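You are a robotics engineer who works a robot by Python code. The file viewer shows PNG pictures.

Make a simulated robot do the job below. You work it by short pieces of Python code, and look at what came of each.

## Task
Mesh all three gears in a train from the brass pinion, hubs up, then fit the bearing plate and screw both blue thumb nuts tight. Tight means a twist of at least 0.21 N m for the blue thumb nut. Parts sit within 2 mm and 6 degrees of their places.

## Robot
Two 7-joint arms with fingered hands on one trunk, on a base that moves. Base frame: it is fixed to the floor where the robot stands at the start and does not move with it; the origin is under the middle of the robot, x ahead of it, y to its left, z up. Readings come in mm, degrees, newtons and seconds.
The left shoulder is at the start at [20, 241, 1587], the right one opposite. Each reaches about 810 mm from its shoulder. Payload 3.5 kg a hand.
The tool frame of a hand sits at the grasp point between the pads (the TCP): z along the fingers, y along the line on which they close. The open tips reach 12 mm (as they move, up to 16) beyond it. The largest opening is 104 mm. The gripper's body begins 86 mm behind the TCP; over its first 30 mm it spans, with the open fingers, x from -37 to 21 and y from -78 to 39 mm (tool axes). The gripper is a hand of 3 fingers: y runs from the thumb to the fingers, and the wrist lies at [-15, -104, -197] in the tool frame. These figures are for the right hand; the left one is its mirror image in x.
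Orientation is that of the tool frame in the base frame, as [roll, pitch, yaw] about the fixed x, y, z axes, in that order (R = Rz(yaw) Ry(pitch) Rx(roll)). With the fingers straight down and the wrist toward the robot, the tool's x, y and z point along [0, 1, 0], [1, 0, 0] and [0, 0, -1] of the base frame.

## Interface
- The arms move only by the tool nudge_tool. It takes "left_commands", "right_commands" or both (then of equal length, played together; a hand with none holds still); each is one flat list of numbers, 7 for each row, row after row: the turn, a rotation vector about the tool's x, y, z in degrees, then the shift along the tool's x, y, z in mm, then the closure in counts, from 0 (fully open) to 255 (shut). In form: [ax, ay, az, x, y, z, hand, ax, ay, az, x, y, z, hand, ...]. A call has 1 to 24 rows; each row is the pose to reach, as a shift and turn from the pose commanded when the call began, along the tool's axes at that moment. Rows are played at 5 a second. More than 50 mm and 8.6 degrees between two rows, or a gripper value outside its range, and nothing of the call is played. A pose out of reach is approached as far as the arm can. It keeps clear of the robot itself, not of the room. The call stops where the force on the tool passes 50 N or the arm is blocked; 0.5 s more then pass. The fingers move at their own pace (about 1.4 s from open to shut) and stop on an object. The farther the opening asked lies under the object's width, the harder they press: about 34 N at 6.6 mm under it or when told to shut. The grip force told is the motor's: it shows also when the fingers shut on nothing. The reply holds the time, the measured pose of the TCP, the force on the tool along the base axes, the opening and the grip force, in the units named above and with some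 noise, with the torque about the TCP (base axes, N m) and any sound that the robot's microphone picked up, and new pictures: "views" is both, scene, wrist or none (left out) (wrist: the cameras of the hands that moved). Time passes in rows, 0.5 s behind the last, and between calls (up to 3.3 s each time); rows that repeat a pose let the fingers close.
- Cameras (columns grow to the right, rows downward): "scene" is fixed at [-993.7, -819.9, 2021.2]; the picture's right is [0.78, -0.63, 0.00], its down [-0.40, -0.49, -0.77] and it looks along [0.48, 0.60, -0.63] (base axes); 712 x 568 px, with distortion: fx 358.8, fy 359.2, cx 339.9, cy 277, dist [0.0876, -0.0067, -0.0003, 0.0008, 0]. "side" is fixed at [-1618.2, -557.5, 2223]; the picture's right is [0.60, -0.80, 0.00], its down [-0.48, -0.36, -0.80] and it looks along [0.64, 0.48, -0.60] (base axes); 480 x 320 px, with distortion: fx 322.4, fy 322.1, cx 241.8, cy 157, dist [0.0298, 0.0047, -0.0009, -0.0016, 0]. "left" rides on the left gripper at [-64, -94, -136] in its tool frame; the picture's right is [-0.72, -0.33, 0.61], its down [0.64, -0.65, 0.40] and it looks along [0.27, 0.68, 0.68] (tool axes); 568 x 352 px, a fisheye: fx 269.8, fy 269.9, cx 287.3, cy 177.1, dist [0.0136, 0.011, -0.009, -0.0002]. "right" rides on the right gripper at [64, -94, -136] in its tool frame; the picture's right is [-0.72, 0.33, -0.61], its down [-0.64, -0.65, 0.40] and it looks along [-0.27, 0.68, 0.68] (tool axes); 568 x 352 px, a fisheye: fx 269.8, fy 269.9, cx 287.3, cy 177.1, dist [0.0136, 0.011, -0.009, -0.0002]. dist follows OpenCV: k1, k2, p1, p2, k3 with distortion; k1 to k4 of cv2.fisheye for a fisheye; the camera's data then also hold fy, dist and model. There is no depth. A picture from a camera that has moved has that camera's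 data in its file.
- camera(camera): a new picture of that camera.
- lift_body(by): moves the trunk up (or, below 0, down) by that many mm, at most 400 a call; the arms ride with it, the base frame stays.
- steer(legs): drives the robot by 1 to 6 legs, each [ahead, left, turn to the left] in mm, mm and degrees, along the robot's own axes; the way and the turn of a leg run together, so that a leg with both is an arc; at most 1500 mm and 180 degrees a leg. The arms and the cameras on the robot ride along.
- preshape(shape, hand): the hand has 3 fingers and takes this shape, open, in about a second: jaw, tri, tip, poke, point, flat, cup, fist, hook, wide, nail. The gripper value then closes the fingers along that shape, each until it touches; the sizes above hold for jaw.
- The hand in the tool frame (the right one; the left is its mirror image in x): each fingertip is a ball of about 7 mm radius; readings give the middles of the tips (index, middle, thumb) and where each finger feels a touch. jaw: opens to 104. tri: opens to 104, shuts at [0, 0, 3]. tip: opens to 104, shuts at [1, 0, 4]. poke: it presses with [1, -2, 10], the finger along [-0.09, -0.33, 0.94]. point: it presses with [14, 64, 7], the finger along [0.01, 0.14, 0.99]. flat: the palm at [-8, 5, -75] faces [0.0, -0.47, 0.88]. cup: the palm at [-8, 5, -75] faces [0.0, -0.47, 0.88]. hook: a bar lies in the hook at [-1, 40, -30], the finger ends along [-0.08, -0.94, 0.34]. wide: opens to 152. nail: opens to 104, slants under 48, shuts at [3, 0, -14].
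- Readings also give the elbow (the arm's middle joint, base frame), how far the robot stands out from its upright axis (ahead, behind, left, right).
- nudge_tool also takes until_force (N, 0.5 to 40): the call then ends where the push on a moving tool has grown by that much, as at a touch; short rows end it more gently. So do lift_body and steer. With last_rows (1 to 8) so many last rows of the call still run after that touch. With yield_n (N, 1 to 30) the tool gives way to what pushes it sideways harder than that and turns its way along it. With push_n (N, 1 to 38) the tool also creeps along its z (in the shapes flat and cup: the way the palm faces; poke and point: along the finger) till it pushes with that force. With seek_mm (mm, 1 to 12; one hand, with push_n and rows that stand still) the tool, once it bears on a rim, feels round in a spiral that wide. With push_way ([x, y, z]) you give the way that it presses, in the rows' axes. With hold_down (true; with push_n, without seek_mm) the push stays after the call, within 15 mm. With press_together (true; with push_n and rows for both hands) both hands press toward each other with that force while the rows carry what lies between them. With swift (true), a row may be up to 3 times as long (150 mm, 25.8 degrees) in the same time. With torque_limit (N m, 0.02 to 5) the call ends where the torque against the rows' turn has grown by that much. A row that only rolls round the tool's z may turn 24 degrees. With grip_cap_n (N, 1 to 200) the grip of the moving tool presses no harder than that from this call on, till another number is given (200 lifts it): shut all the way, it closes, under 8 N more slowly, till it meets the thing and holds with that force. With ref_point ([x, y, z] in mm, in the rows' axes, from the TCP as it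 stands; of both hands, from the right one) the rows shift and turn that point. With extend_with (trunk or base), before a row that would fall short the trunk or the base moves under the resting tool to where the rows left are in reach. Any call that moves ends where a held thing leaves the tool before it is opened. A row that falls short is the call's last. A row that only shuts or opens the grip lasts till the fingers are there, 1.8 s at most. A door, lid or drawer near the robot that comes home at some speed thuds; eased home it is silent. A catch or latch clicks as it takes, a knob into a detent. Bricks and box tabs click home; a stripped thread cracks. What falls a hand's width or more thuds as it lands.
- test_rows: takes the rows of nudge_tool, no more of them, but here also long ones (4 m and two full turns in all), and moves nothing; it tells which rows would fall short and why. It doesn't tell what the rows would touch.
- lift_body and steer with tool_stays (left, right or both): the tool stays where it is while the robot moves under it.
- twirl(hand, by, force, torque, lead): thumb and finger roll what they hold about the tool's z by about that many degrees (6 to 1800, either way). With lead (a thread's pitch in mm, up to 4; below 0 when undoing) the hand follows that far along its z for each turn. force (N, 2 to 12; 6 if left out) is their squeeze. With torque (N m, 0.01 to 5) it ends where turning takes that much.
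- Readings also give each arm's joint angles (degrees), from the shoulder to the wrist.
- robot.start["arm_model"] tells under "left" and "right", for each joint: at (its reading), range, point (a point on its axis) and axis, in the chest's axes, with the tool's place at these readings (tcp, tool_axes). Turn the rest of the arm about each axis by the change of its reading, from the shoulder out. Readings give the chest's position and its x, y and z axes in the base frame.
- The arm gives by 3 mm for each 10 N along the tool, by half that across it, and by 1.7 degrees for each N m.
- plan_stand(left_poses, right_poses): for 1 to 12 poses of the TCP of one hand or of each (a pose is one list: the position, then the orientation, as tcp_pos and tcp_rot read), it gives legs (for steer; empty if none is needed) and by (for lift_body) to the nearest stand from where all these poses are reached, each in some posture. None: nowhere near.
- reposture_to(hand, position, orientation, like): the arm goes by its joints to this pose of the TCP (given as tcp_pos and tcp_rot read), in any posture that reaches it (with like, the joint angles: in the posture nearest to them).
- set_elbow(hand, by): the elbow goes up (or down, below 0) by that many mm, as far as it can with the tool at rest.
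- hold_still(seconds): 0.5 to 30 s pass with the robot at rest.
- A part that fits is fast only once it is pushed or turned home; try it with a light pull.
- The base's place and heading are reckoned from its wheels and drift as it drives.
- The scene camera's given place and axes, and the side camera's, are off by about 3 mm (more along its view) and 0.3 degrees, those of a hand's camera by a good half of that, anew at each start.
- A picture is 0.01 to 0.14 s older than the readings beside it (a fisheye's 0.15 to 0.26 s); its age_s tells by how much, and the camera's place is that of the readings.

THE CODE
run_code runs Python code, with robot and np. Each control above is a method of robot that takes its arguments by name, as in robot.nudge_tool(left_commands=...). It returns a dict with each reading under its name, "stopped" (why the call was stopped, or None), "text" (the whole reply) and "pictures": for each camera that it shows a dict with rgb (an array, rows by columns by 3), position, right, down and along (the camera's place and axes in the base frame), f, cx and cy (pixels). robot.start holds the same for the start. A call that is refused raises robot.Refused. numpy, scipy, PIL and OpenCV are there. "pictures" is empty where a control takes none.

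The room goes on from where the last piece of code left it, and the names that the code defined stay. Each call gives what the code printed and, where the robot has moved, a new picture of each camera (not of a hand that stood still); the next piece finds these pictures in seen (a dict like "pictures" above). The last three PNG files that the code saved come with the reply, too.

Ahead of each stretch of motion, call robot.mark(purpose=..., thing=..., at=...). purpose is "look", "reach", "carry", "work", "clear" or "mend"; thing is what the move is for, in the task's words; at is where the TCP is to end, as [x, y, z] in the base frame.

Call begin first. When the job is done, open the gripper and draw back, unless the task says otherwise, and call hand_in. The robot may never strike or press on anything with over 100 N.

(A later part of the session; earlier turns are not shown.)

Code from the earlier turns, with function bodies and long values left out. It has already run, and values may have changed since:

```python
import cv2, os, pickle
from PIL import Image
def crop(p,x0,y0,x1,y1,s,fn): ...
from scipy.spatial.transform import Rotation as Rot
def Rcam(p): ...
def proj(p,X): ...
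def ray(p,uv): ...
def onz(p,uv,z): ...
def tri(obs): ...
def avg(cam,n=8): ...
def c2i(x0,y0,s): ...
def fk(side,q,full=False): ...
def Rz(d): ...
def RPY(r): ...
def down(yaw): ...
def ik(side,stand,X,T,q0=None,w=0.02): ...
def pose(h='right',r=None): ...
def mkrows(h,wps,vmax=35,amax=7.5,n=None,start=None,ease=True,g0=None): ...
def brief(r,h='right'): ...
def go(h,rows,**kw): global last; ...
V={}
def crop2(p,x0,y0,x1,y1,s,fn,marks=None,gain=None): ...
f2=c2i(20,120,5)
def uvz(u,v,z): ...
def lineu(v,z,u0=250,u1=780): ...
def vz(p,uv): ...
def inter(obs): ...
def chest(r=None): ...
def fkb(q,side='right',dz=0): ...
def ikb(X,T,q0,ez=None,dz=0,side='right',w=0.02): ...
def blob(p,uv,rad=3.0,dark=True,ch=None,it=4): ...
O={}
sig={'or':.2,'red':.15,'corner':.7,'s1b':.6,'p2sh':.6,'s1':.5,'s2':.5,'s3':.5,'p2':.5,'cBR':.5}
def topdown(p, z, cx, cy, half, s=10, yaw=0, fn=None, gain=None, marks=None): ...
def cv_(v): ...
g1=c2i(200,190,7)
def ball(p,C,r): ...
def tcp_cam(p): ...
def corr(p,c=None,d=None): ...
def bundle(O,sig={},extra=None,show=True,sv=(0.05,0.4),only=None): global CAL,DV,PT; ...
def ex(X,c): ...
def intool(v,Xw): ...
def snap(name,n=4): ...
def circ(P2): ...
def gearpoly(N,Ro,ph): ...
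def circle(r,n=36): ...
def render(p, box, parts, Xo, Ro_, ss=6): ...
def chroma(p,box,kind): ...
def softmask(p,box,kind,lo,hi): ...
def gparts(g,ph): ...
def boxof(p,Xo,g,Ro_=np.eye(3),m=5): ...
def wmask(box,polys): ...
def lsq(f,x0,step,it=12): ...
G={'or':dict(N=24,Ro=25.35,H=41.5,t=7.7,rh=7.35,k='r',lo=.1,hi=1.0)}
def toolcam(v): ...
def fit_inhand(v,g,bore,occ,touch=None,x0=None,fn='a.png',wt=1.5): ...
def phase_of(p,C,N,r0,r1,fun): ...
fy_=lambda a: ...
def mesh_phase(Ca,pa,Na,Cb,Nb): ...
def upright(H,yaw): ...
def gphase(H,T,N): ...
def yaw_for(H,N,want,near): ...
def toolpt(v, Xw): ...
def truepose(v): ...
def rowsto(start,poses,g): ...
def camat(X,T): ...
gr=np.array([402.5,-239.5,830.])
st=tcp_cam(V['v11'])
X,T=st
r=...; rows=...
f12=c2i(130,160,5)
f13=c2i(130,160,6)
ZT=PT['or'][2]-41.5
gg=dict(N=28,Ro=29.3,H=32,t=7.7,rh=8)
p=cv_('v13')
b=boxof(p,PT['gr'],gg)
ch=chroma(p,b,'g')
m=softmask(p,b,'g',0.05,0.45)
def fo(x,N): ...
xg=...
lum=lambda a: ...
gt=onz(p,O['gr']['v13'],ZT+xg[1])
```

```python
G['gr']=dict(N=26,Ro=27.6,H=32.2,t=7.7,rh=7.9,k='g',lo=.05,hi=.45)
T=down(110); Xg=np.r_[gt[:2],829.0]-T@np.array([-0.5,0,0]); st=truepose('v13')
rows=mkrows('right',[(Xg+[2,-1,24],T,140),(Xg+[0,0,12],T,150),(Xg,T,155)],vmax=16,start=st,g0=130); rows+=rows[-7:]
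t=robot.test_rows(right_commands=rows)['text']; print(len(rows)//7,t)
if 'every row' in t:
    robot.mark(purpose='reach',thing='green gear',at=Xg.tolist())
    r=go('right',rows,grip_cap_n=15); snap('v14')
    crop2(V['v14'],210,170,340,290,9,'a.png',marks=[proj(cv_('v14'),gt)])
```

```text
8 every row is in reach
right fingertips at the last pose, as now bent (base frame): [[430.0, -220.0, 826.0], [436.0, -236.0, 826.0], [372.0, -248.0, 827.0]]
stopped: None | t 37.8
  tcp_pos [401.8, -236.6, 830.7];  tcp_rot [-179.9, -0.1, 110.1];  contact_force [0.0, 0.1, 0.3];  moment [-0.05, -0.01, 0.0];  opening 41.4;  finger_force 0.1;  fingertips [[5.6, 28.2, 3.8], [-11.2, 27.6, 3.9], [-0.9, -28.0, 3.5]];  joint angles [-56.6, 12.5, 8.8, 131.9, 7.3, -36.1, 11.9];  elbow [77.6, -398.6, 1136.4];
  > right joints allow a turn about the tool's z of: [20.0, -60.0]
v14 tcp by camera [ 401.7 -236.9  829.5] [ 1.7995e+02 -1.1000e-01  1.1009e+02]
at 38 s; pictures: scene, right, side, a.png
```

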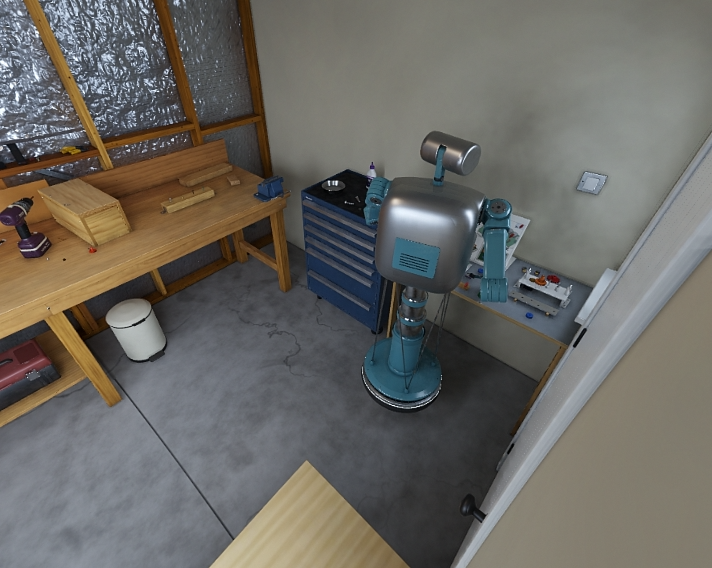

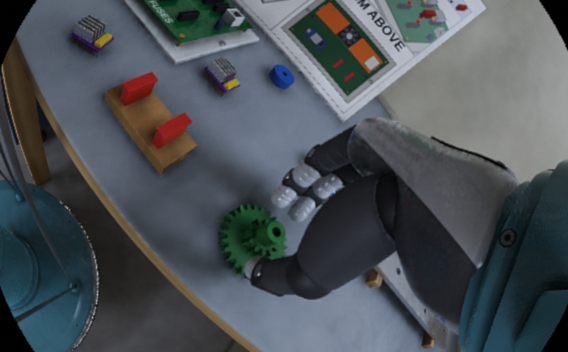

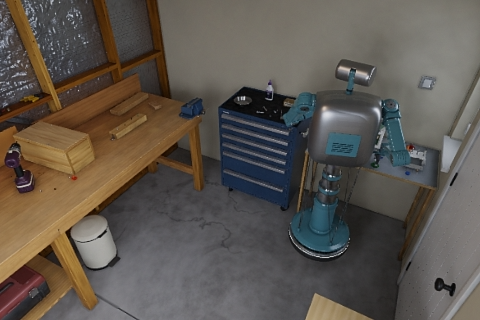

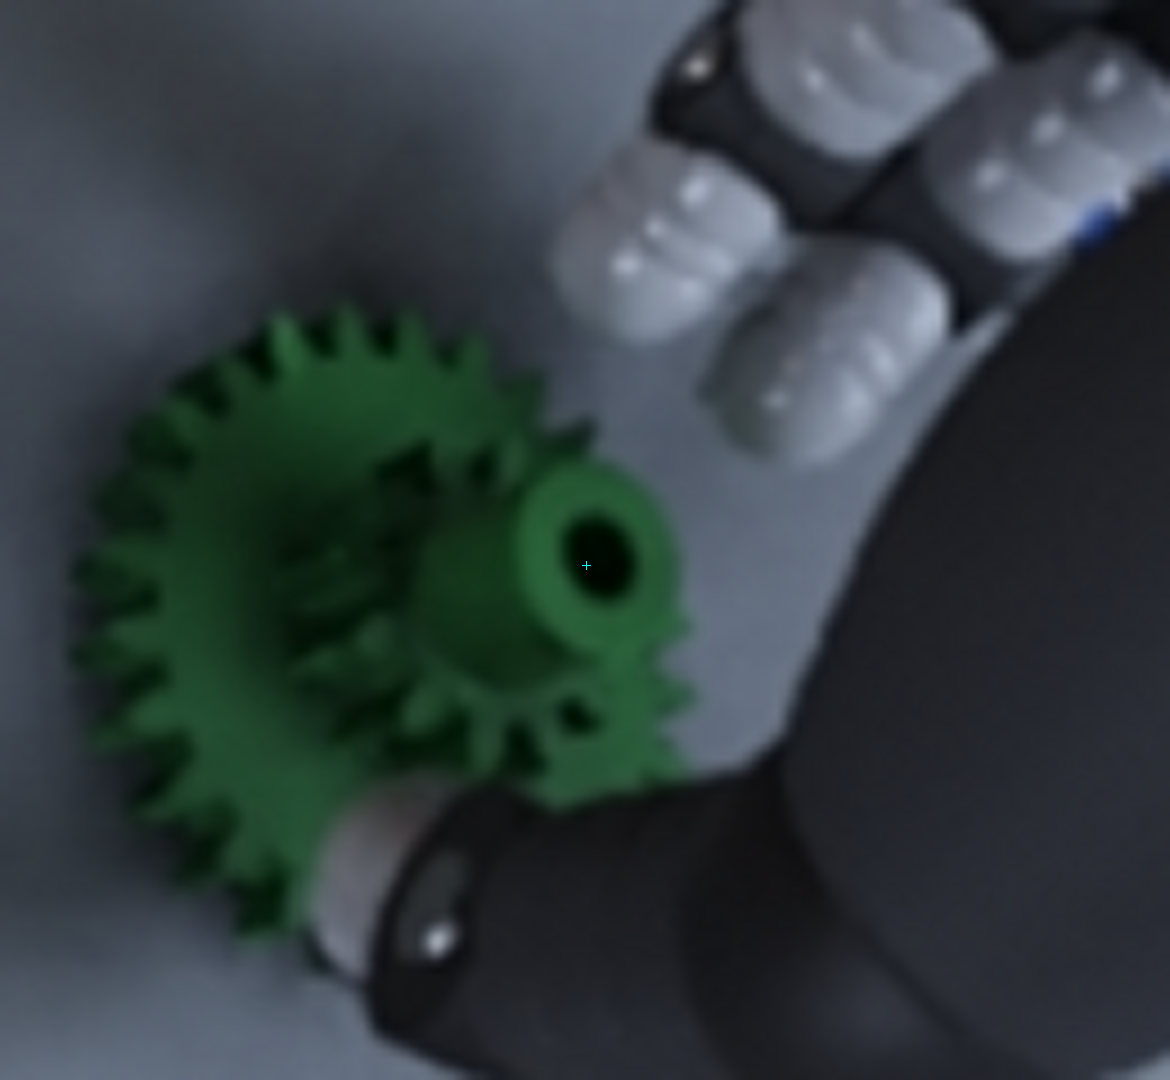

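```python
f14=c2i(210,170,9); b14=blob(V['v14'],f14(600,557),6.5,ch=1)
occ14=[[(241,280),(243,262),(252,254),(272,257),(290,253),(310,250),(310,300),(241,300)]]
H14=fit_inhand('v14',G['gr'],b14,occ14,x0=[0,0,1,0,0,0])
pt=toolcam('v14'); top=onz(pt,b14,1.2)*[1,-1,-1]; print('by height',top)
top=(top+H14['top'])/2; print(top)
d=np.array([top[0]+0.4,top[1]-0.0,0.8+ (top[2]+1.2)]); print('shift',d)
if np.abs(d).max()<4:
    robot.mark(purpose='reach',thing='green gear',at=(tcp_cam(V['v14'])[0]+down(110)@d).tolist())
    r=go('right',[0,0,0,*d.tolist(),180, 0,0,0,*d.tolist(),255],grip_cap_n=15); snap('v15')
    crop2(V['v15'],210,170,340,290,9,'b.png')
```

```text
v14 cost [22.5, 22.1, 22.1] top [-1.02  0.22  0.27] bottom [-0.91  0.53 32.47] tilt [-0.6 -0.2] phase 9.4
by height [-0.34120919 -0.70012825 -1.2       ]
[-0.68130077 -0.24255368 -0.46322904]
shift [-0.28130077 -0.24255368  1.53677096]
stopped: None | t 39.5
  tcp_pos [402.2, -236.2, 830.4];  tcp_rot [180.0, -0.2, 110.1];  contact_force [0.0, 0.7, 2.5];  moment [0.02, -0.02, -0.02];  opening 6.6;  finger_force 13.7;  fingertips [[6.7, 5.3, 5.3], [-10.8, 7.9, 4.0], [0.2, -19.1, 3.3]];  joint angles [-56.5, 12.5, 8.8, 131.7, 7.3, -35.9, 11.9];  elbow [77.6, -398.6, 1136.4];
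  > right_touch: [[4.0, 2.5, 8.3], [-8.8, 6.5, 11.7], [-0.2, -14.8, 4.5]]
  > right joints allow a turn about the tool's z of: [20.0, -60.0]
v15 tcp by camera [ 400.5 -236.4  828.1] [179.91  -0.21 110.06]
at 39 s; pictures: scene, right, side, a.png, b.png
```

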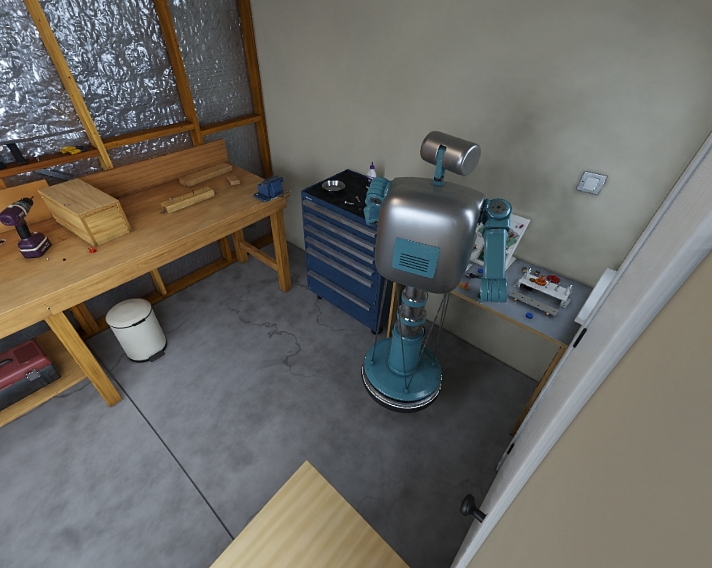

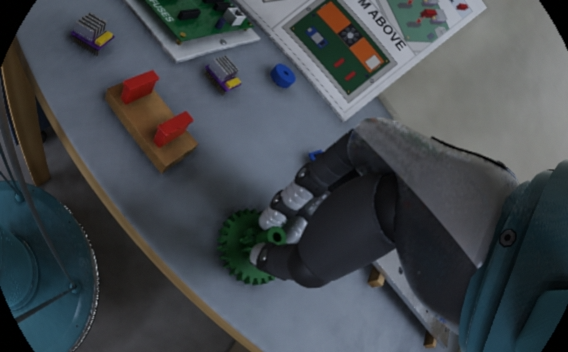

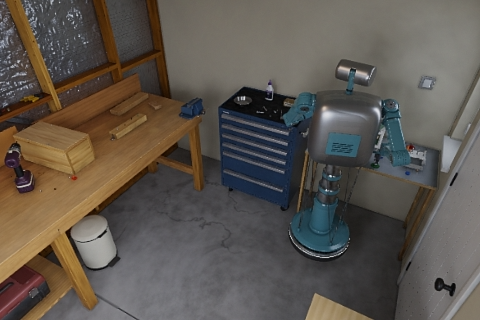

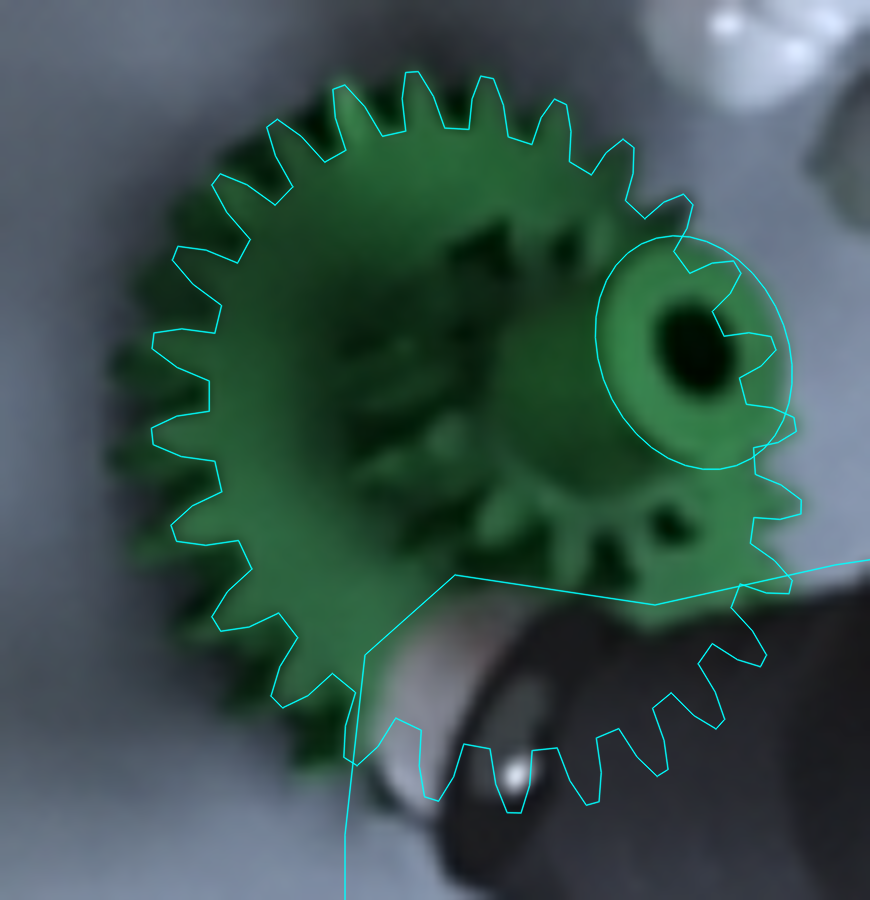

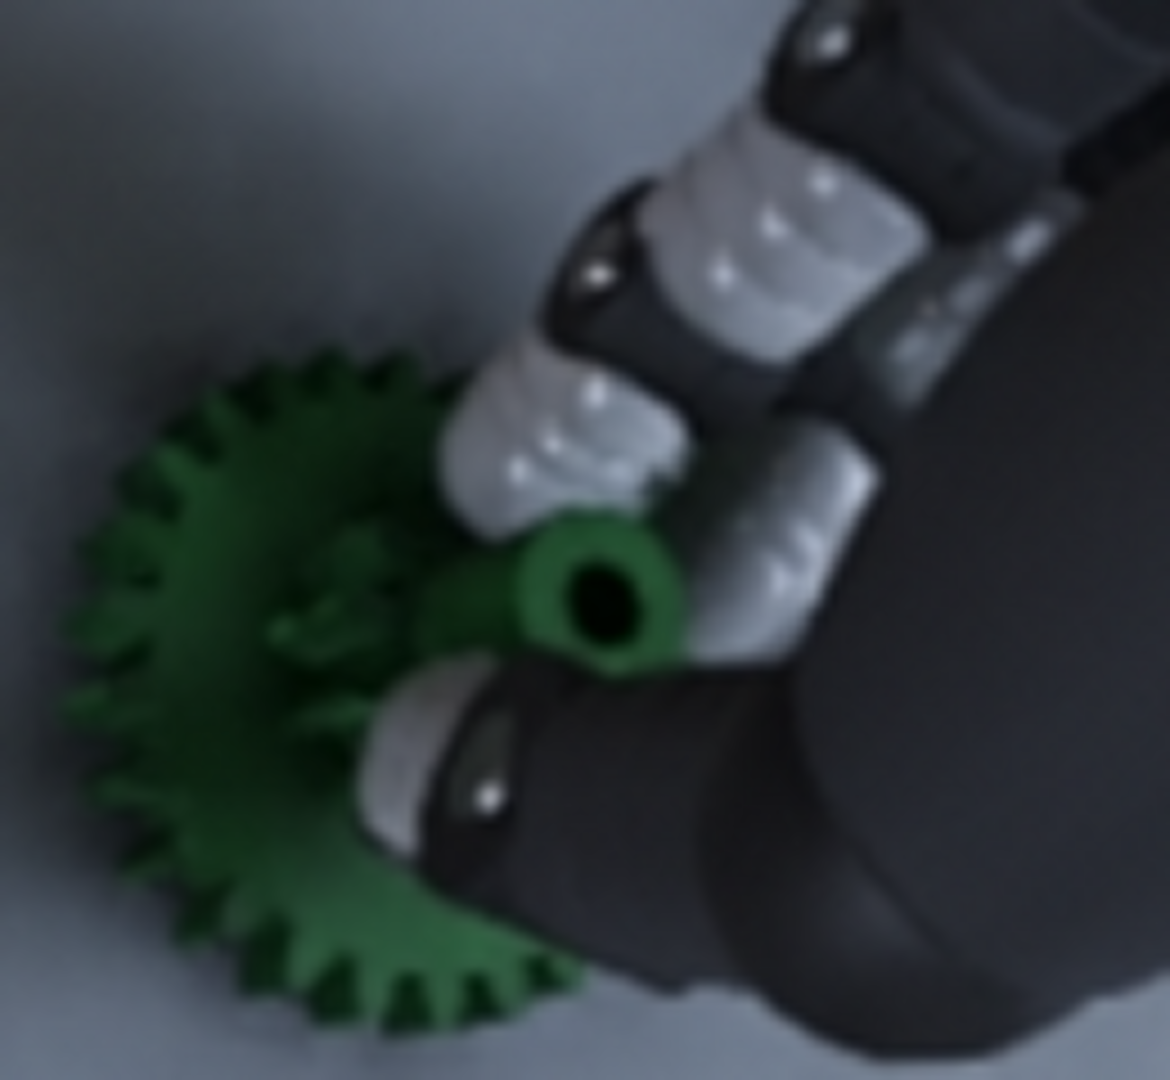

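```python
st=tcp_cam(V['v15']); X,T=st
rows=mkrows('right',[(X+[0,0,6],T,255),(X+[12,-10,30],T,255)],vmax=10,start=st); 
t=robot.test_rows(right_commands=rows)['text']; print(len(rows)//7,t)
rows2=mkrows('right',[(X+[0,0,8],T,255),(X+[20,-20,36],down(108),255),([540,-400,935],down(96),255)],vmax=24,start=st); rows2+=rows2[-7:]
t=robot.test_rows(right_commands=rows2)['text']; print(len(rows2)//7,t)
for Xl,yw in [([540,-400,935],96),([560,-430,945],92),([590,-420,945],92)]:
    print(Xl,np.round(proj(camat(Xl,down(yw)),[PT['s1'],PT['s2'],PT['h1'],[529,-400,818],[520,-437,818],[538,-500,818],[437,-443,812]])).tolist())
```

```text
6 every row is in reach
right fingertips at the last pose, as now bent (base frame): [[417.0, -239.0, 853.0], [425.0, -254.0, 854.0], [396.0, -253.0, 855.0]]
14 every row is in reach
right fingertips at the last pose, as now bent (base frame): [[546.0, -394.0, 930.0], [551.0, -410.0, 931.0], [523.0, -402.0, 932.0]]
[540, -400, 935] [[277.0, 148.0], [300.0, 181.0], [128.0, 227.0], [201.0, 268.0], [224.0, 298.0], [276.0, 317.0], [182.0, 369.0]]
[560, -430, 945] [[233.0, 140.0], [259.0, 173.0], [88.0, 229.0], [163.0, 267.0], [189.0, 297.0], [246.0, 314.0], [150.0, 370.0]]
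[590, -420, 945] [[225.0, 166.0], [253.0, 202.0], [75.0, 261.0], [155.0, 298.0], [182.0, 328.0], [241.0, 343.0], [145.0, 400.0]]
at 39 s; pictures: scene, side
```

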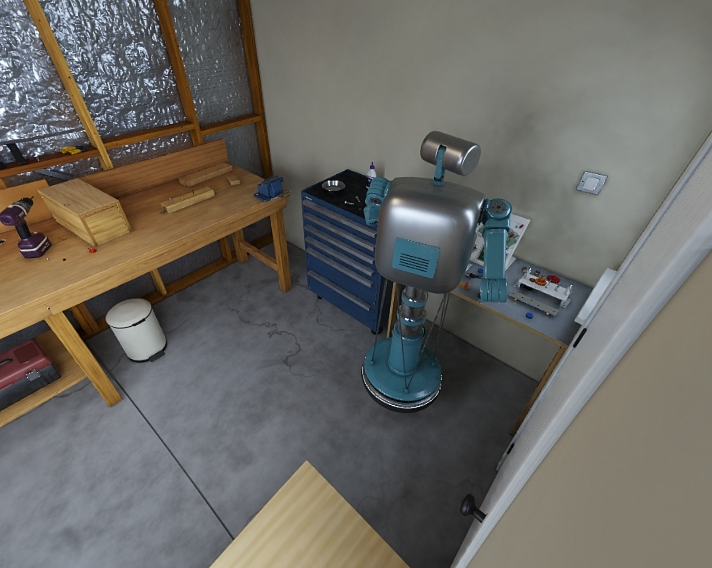

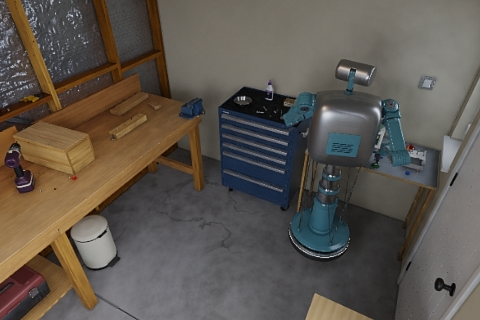

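```python
st=tcp_cam(V['v15']); X,T=st
rows=mkrows('right',[(X+[0,0,8],T,255),(X+[22,-22,38],down(108),255),([520,-375,930],down(97),255),([580,-428,948],down(92),255)],vmax=26,start=st)
rows=[0,0,0,0,0,-3,255.]+rows+rows[-7:]
t=robot.test_rows(right_commands=rows)['text']; print(len(rows)//7,t)
if 'every row' in t:
    robot.mark(purpose='carry',thing='green gear',at=[580,-428,948])
    r=go('right',rows); snap('v16')
    crop2(V['v16'],60,110,340,352,5,'a.png',marks=[proj(cv_('v16'),PT[k]) for k in ['s1','s2','p1','pin','h1']]); crop2(V['v16'],210,170,340,290,9,'b.png')
```

```text
16 every row is in reach
right fingertips at the last pose, as now bent (base frame): [[586.0, -422.0, 943.0], [590.0, -439.0, 944.0], [563.0, -429.0, 945.0]]
stopped: None | t 42.9
  tcp_pos [581.7, -429.5, 948.3];  tcp_rot [-179.8, 0.2, 92.1];  contact_force [-0.1, -0.3, 0.6];  moment [0.01, 0.0, 0.0];  opening 0.2;  finger_force 10.6;  fingertips [[6.1, -5.3, 0.9], [-10.9, 7.0, 5.0], [0.6, -9.8, 2.8]];  joint angles [-47.8, 37.1, 48.9, 119.7, 49.0, -56.7, 12.6];  elbow [198.3, -484.4, 1147.2];
  > right_touch: [-, [-9.1, 2.5, 5.9], [0.9, -8.3, 2.4]]
  > right joints allow a turn about the tool's z of: [80.0, -190.0]
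v16 tcp by camera [ 580.1 -427.9  947.9] [-179.82    0.26   91.94]
at 43 s; pictures: scene, right, side, a.png, b.png
```

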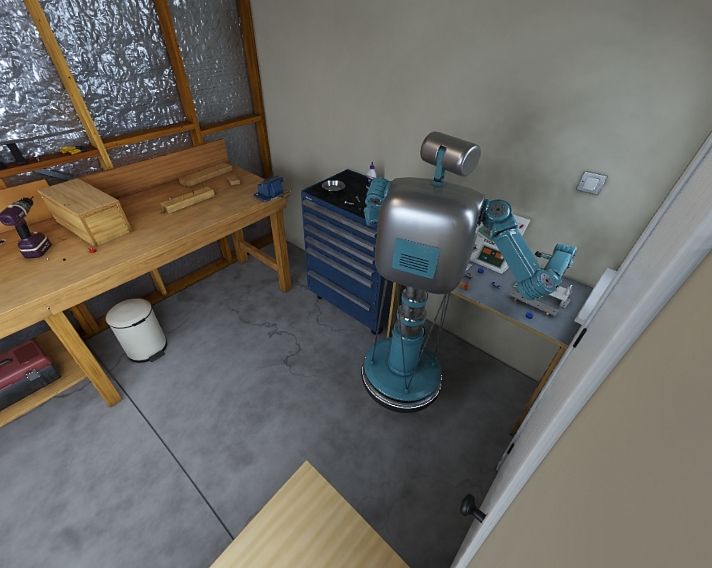

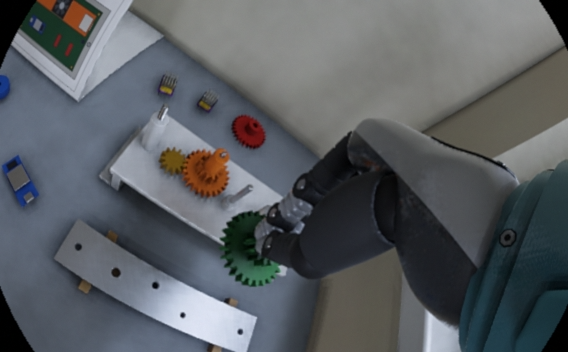

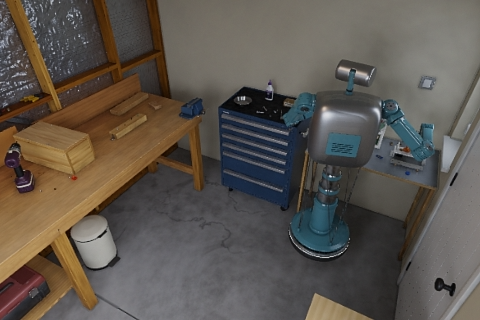

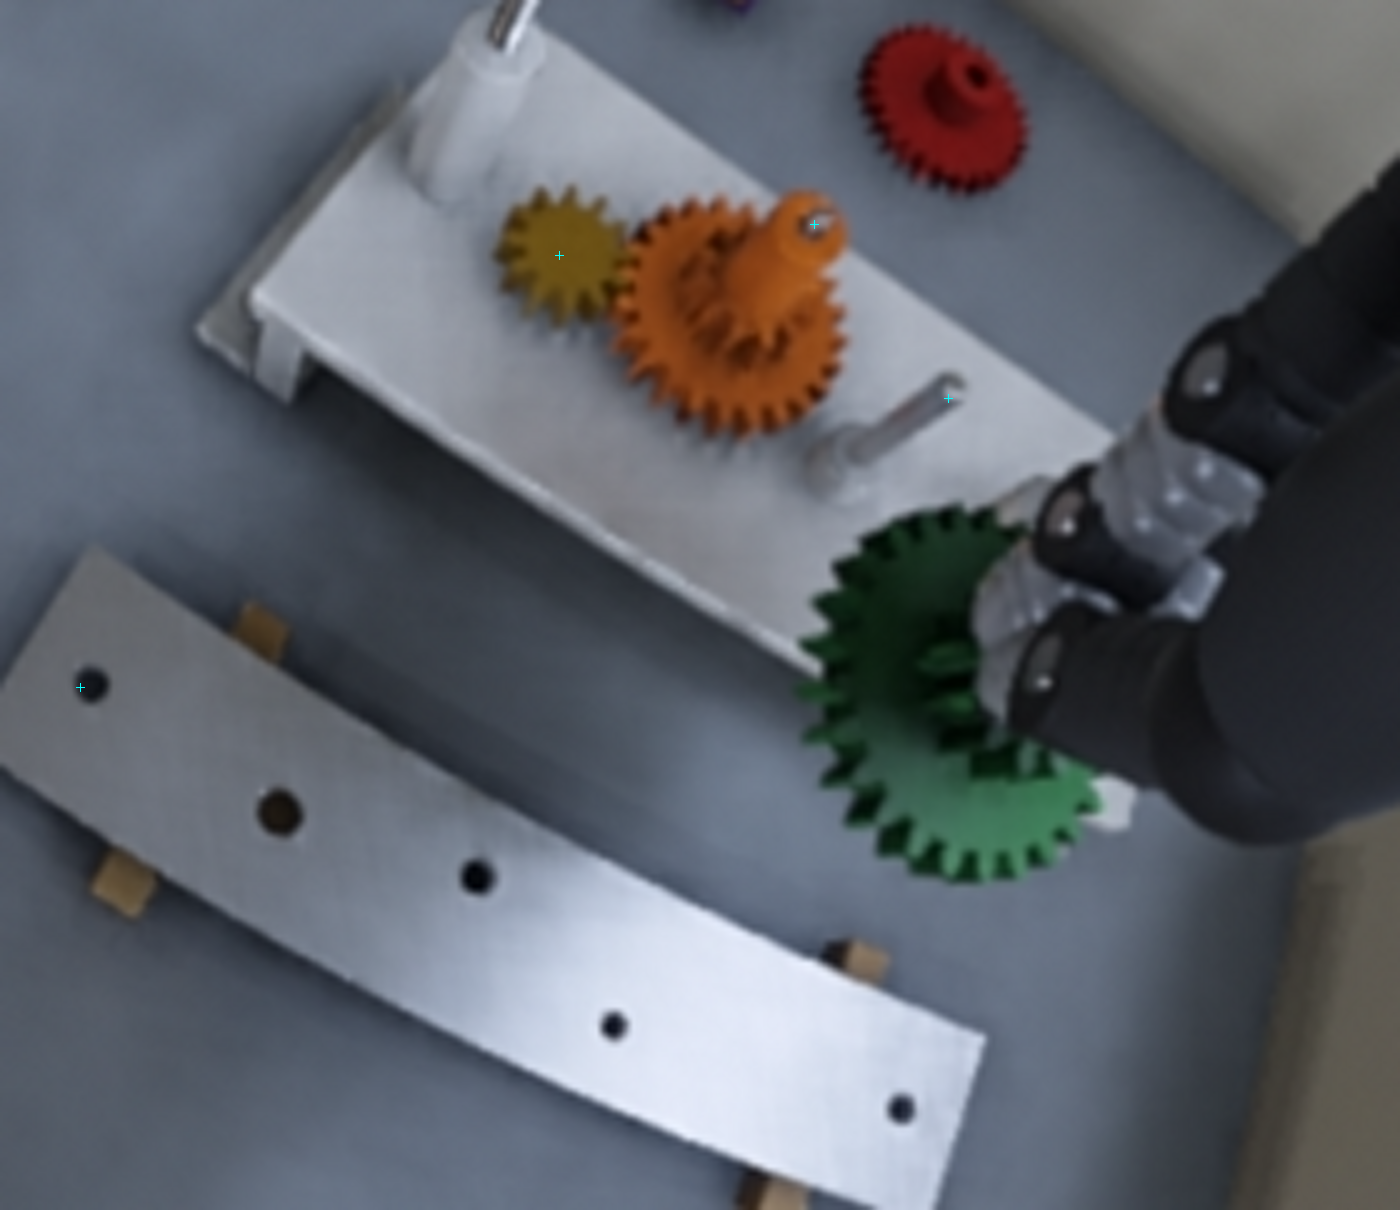

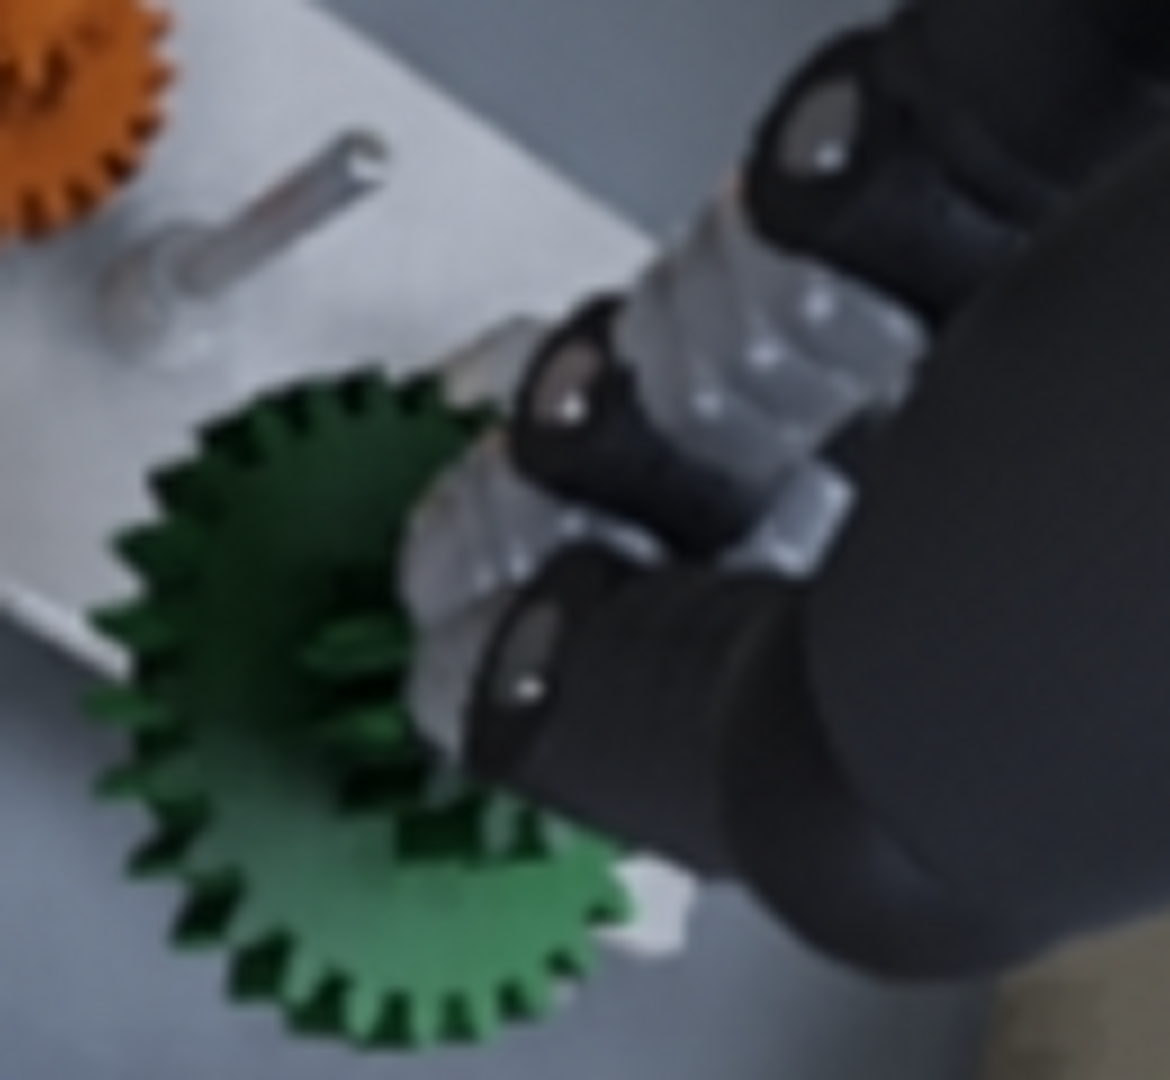

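```python
def fit2(v,g,occ,tcen,x0,fn='a.png',wt=1.5,bore=None,phs=3,zprior=None):
    p=toolcam(v); x0=np.array(x0,float)
    b=boxof(p,x0[:3],g,m=12); m=softmask(p,b,g['k'],g['lo'],g['hi']); w=wmask(b,occ)
    def Rr(x): return Rot.from_rotvec(np.radians([x[3],x[4],0])).as_matrix()
    c0=None if tcen is None else np.array(tcen)*[1,-1,-1]
    def f(x):
        e=[((render(p,b,gparts(g,x[5]),x[:3],Rr(x))-m)*w).ravel()]
        if bore is not None: e.append((proj(p,x[:3])[0]-bore)*5)
        if c0 is not None:
            a=Rr(x)[:,2]; c=x[:3]+a*((c0-x[:3])@a); e.append((c-c0)*wt)
        return np.concatenate(e)
    res=[]
    for ph in np.linspace(0,2*np.pi/g['N'],phs,endpoint=False):
        x=x0.copy();x[5]+=ph; res.append(lsq(f,x,[.2,.2,.3,.5,.5,.01],15))
    x,cst=min(res,key=lambda a:a[1]); R_=Rr(x); F=np.diag([1,-1,-1.])
    top=F@x[:3]; ax=F@R_[:,2]; bot=top-ax*g['H']
    print(v,'cost',[round(a[1],1) for a in res],'top',np.round(top,2),'bottom',np.round(bot,2),'tilt',np.round(x[3:5],1),'phase',round(np.degrees(x[5]),1))
    mk=[]
    for poly,zt,zb in gparts(g,x[5]):
        q=np.vstack([poly,poly[:1]]); mk.append(proj(p,np.c_[q,np.full(len(q),zt)]@R_.T+x[:3]))
    crop2(p,*b,10,fn,marks=mk+[np.array(o+o[:1],float) for o in occ],gain=(0,190))
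    return dict(top=top,ax=ax,bot=bot,R=F@R_,ph=x[5],x=x)
occ16=[[(256,205),(268,205),(264,216),(253,229),(254,250),(262,259),(280,263),(310,263),(310,190),(256,190)]]
Ha=fit2('v16',G['gr'],occ16,[-4.1,-2.9,4.1],[-4,3,0,0,0,0],wt=1.0)
Hb=fit2('v16',G['gr'],occ16,None,Ha['x'],fn='b.png',phs=1)
```

```text
v16 cost [127.7, 127.8, 127.4] top [-9.03 -2.09  3.68] bottom [-4.73 -2.58 35.59] tilt [ 0.9 -7.7] phase 7.3
v16 cost [94.0] top [-10.57  -0.67   5.4 ] bottom [-4.96 -2.22 37.07] tilt [  2.8 -10. ] phase 7.4
at 43 s; pictures: a.png, b.png
```

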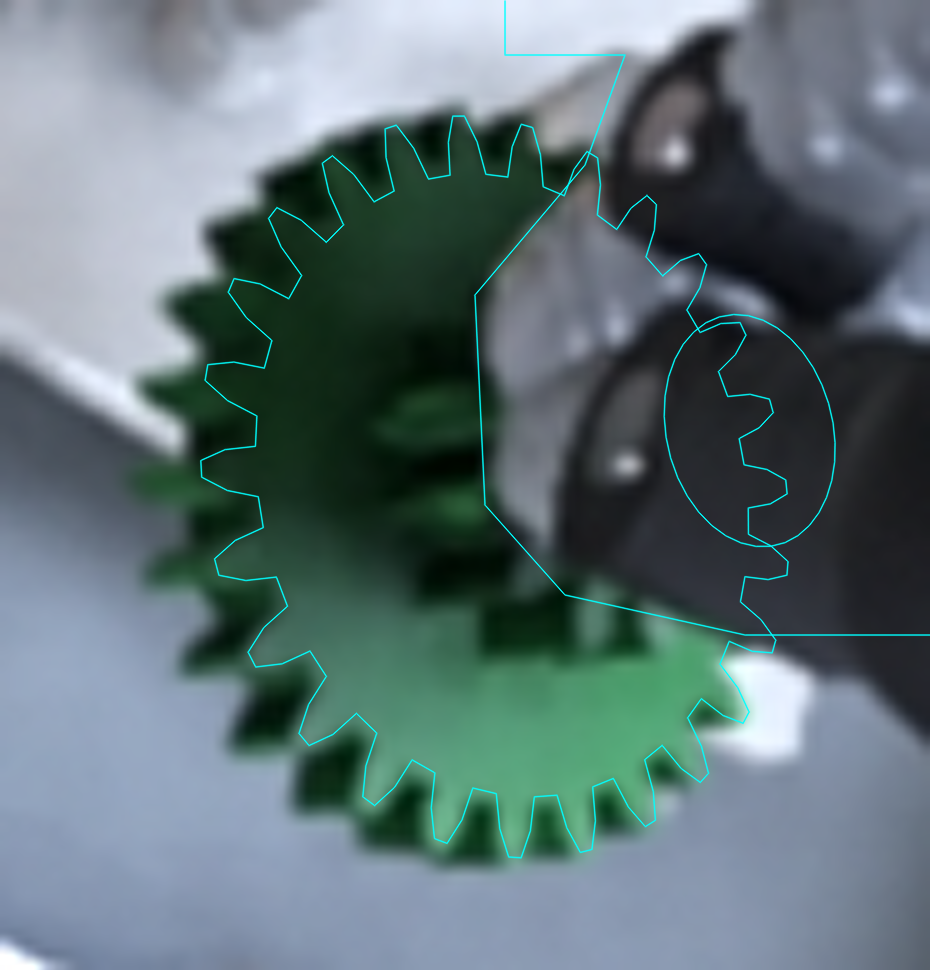

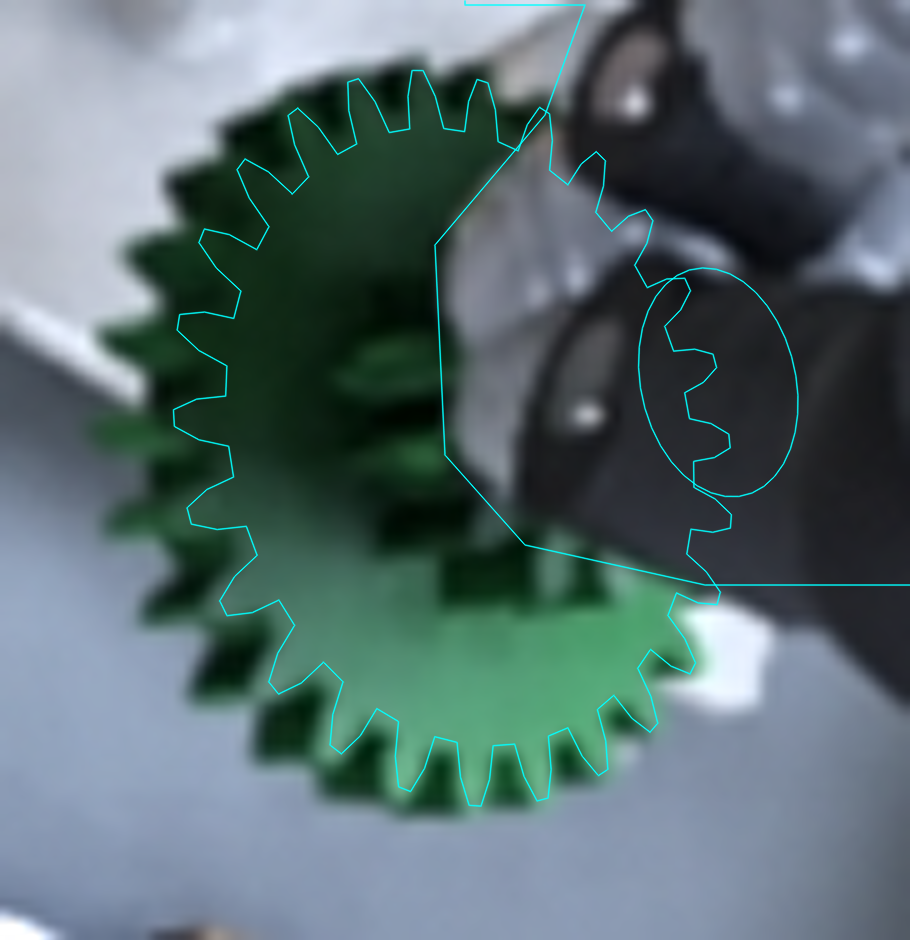

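```python
def matte(p,box,kind,lo,hi):
    x0,y0,x1,y1=box; a=p['rgb'][y0:y1,x0:x1].astype(np.float32); ch=chroma(p,box,kind)
    hard=(ch>(lo+hi)/2).astype(np.uint8); k=cv2.getStructuringElement(cv2.MORPH_ELLIPSE,(3,3))
    fg=cv2.erode(hard,k,iterations=1).astype(np.float32); bg=1-cv2.dilate((ch>lo+.15*(hi-lo)).astype(np.uint8),k,iterations=2).astype(np.float32)
    def spread(m):
        n=0;d=0
        for s,w in ((1.0,1),(2.2,.03),(6,1e-3),(20,1e-6)):
            n=n+w*cv2.GaussianBlur(a*m[...,None],(0,0),s); d=d+w*cv2.GaussianBlur(m,(0,0),s)
        return n/np.maximum(d,1e-12)[...,None]
    F,B=spread(fg),spread(bg); al=((a-B)*(F-B)).sum(2)/np.maximum(((F-B)**2).sum(2),1)
    al=np.clip(al,0,1); al[cv2.erode(hard,k,iterations=2)>0]=1; al[bg>0]=0
    return al
softmask0=softmask; softmask=matte
def shapefit(vs,top,g,occ,ph0=None):
    D={}
    for v in vs:
        p=cv_(v); b=boxof(p,top[v],g,m=8); D[v]=(p,b,softmask(p,b,g['k'],g['lo'],g['hi']),wmask(b,occ.get(v,[])))
    def fo(x):
        gg=dict(g,Ro=x[0],H=x[1],t=x[2])
        return np.concatenate([((render(p,b,gparts(gg,x[3]),top[v],np.eye(3))-m)*w).ravel() for v,(p,b,m,w) in D.items()])
    ph=min(np.linspace(0,2*np.pi/g['N'],8,endpoint=False),key=lambda a:(fo([g['Ro'],g['H'],g['t'],a])**2).sum())
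    return lsq(fo,[g['Ro'],g['H'],g['t'],ph],[.2,.3,.4,.01],8)
print(shapefit(['v13','v14'],{'v13':onz(cv_('v13'),O['gr']['v13'],830),'v14':onz(cv_('v14'),b14,829.6)},G['gr'],{'v14':occ14}))
p=toolcam('v16'); b=(208,195,305,300); Image.fromarray(cv2.resize((matte(p,b,'g',.05,.45)*255).astype(np.uint8),None,fx=8,fy=8,interpolation=cv2.INTER_CUBIC)).save('c.png')
for Ro in (27.6,28.0):
    g=dict(G['gr'],Ro=Ro,t=8)
    Hb=fit2('v16',g,occ16,None,Ha['x'],fn='b.png',phs=1)
    Hc=fit2('v16',g,occ16,[-5,-3.5,4.1],Ha['x'],fn='a.png',phs=1,wt=1.0)
```

```text
(array([28.04007164, 33.86435347,  9.97913721,  0.15120885]), 71.14813232421875)
v16 cost [27.4] top [-8.68 -3.3   1.51] bottom [-3.06 -4.19 33.2 ] tilt [  1.6 -10.1] phase 7.6
v16 cost [35.1] top [-8.05 -3.63  0.86] bottom [-2.96 -4.37 32.65] tilt [ 1.3 -9.1] phase 7.5
v16 cost [27.2] top [-9.59 -2.26  3.75] bottom [-3.99 -2.94 35.45] tilt [  1.2 -10. ] phase 7.6
v16 cost [42.8] top [-8.64 -3.15  2.37] bottom [-3.69 -3.37 34.19] tilt [ 0.4 -8.8] phase 7.6
at 43 s; pictures: c.png, b.png, a.png
```

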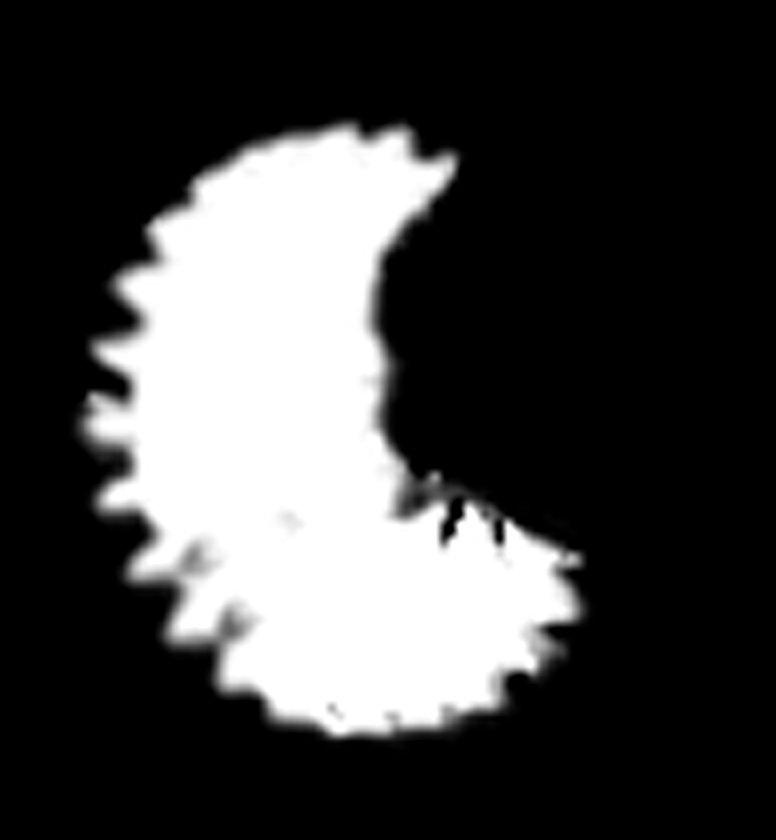

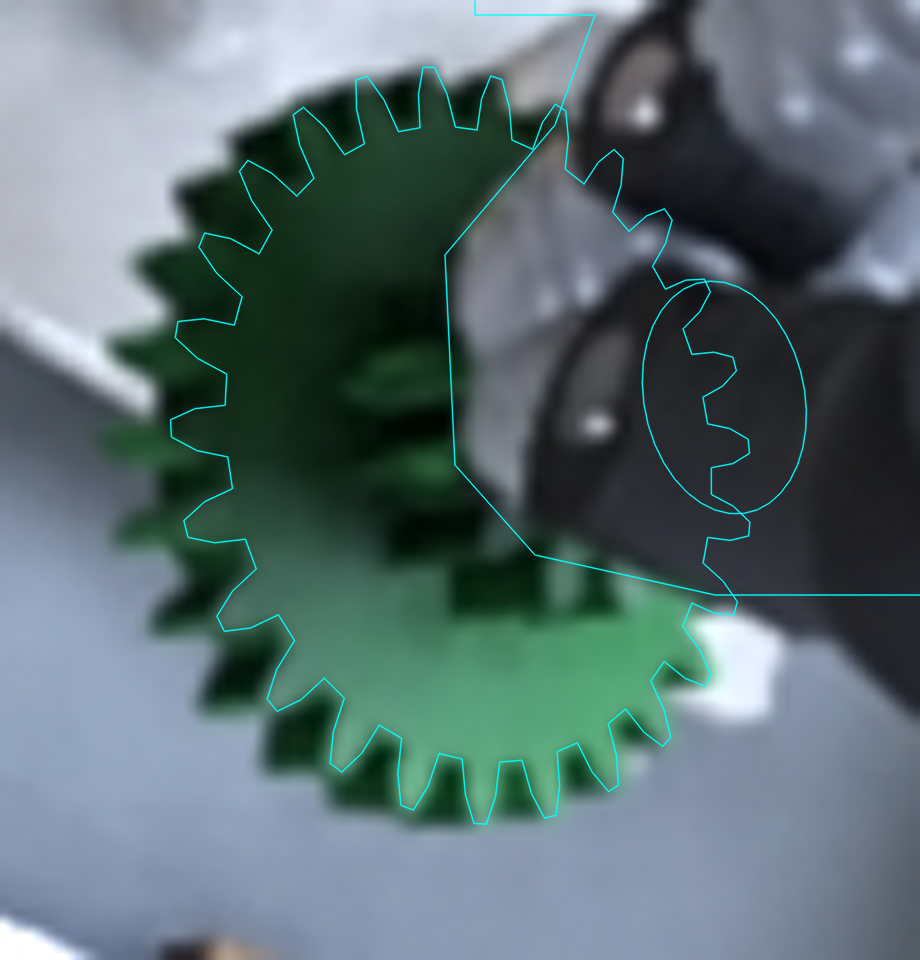

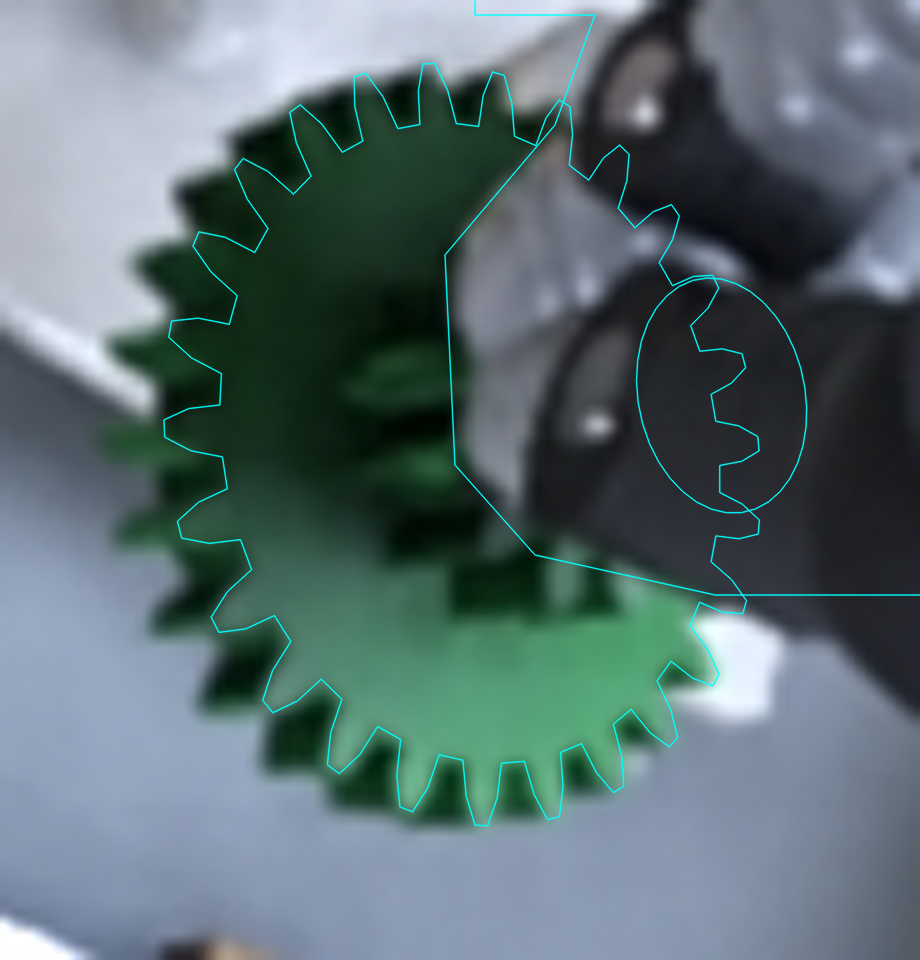

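```python
f16=c2i(60,110,5); f16b=c2i(210,170,9)
O['red']['v16']=blob(V['v16'],f16(974,74),3.2,ch=0);O['s1']['v16']=f16(818,221);O['s2']['v16']=f16b(362,158);O['pin']['v16']=f16(567,255)
hp={'h1':(91,685),'h2':(280,812),'h3':(477,877),'h4':(613,1026),'h5':(901,1109)}
for k,uv in hp.items(): O.setdefault(k,{})['v16']=blob(V['v16'],f16(*uv),6.5 if k=='h2' else 5); sig[k]=.2
O['h2']['v2']=blob(V['v2'],f2(367,1095),6);O['h3']['v2']=blob(V['v2'],f2(547,1101),5)
O['h4']['v13']=blob(V['v13'],(363,297),3);O['h5']['v13']=blob(V['v13'],(376,322),3)
O['h1']['v10']=blob(V['v10'],(83,350),1.0) if False else None; del O['h1']['v10']
print(O['h4'],O['h5'],[np.round(proj(cv_('v13'),onz(cv_('v16'),O[k]['v16'],819))) for k in hp])
```

```text
{'v16': (np.float64(182.22), np.float64(314.73)), 'v13': (np.float64(363.14), np.float64(296.05))} {'v16': (np.float64(239.77), np.float64(331.4)), 'v13': (np.float64(375.02), np.float64(321.43))} [array([[320., 255.]]), array([[343., 281.]]), array([[363., 295.]]), array([[375., 321.]]), array([[400., 340.]])]
at 43 s; pictures: none, as the robot has not moved
```

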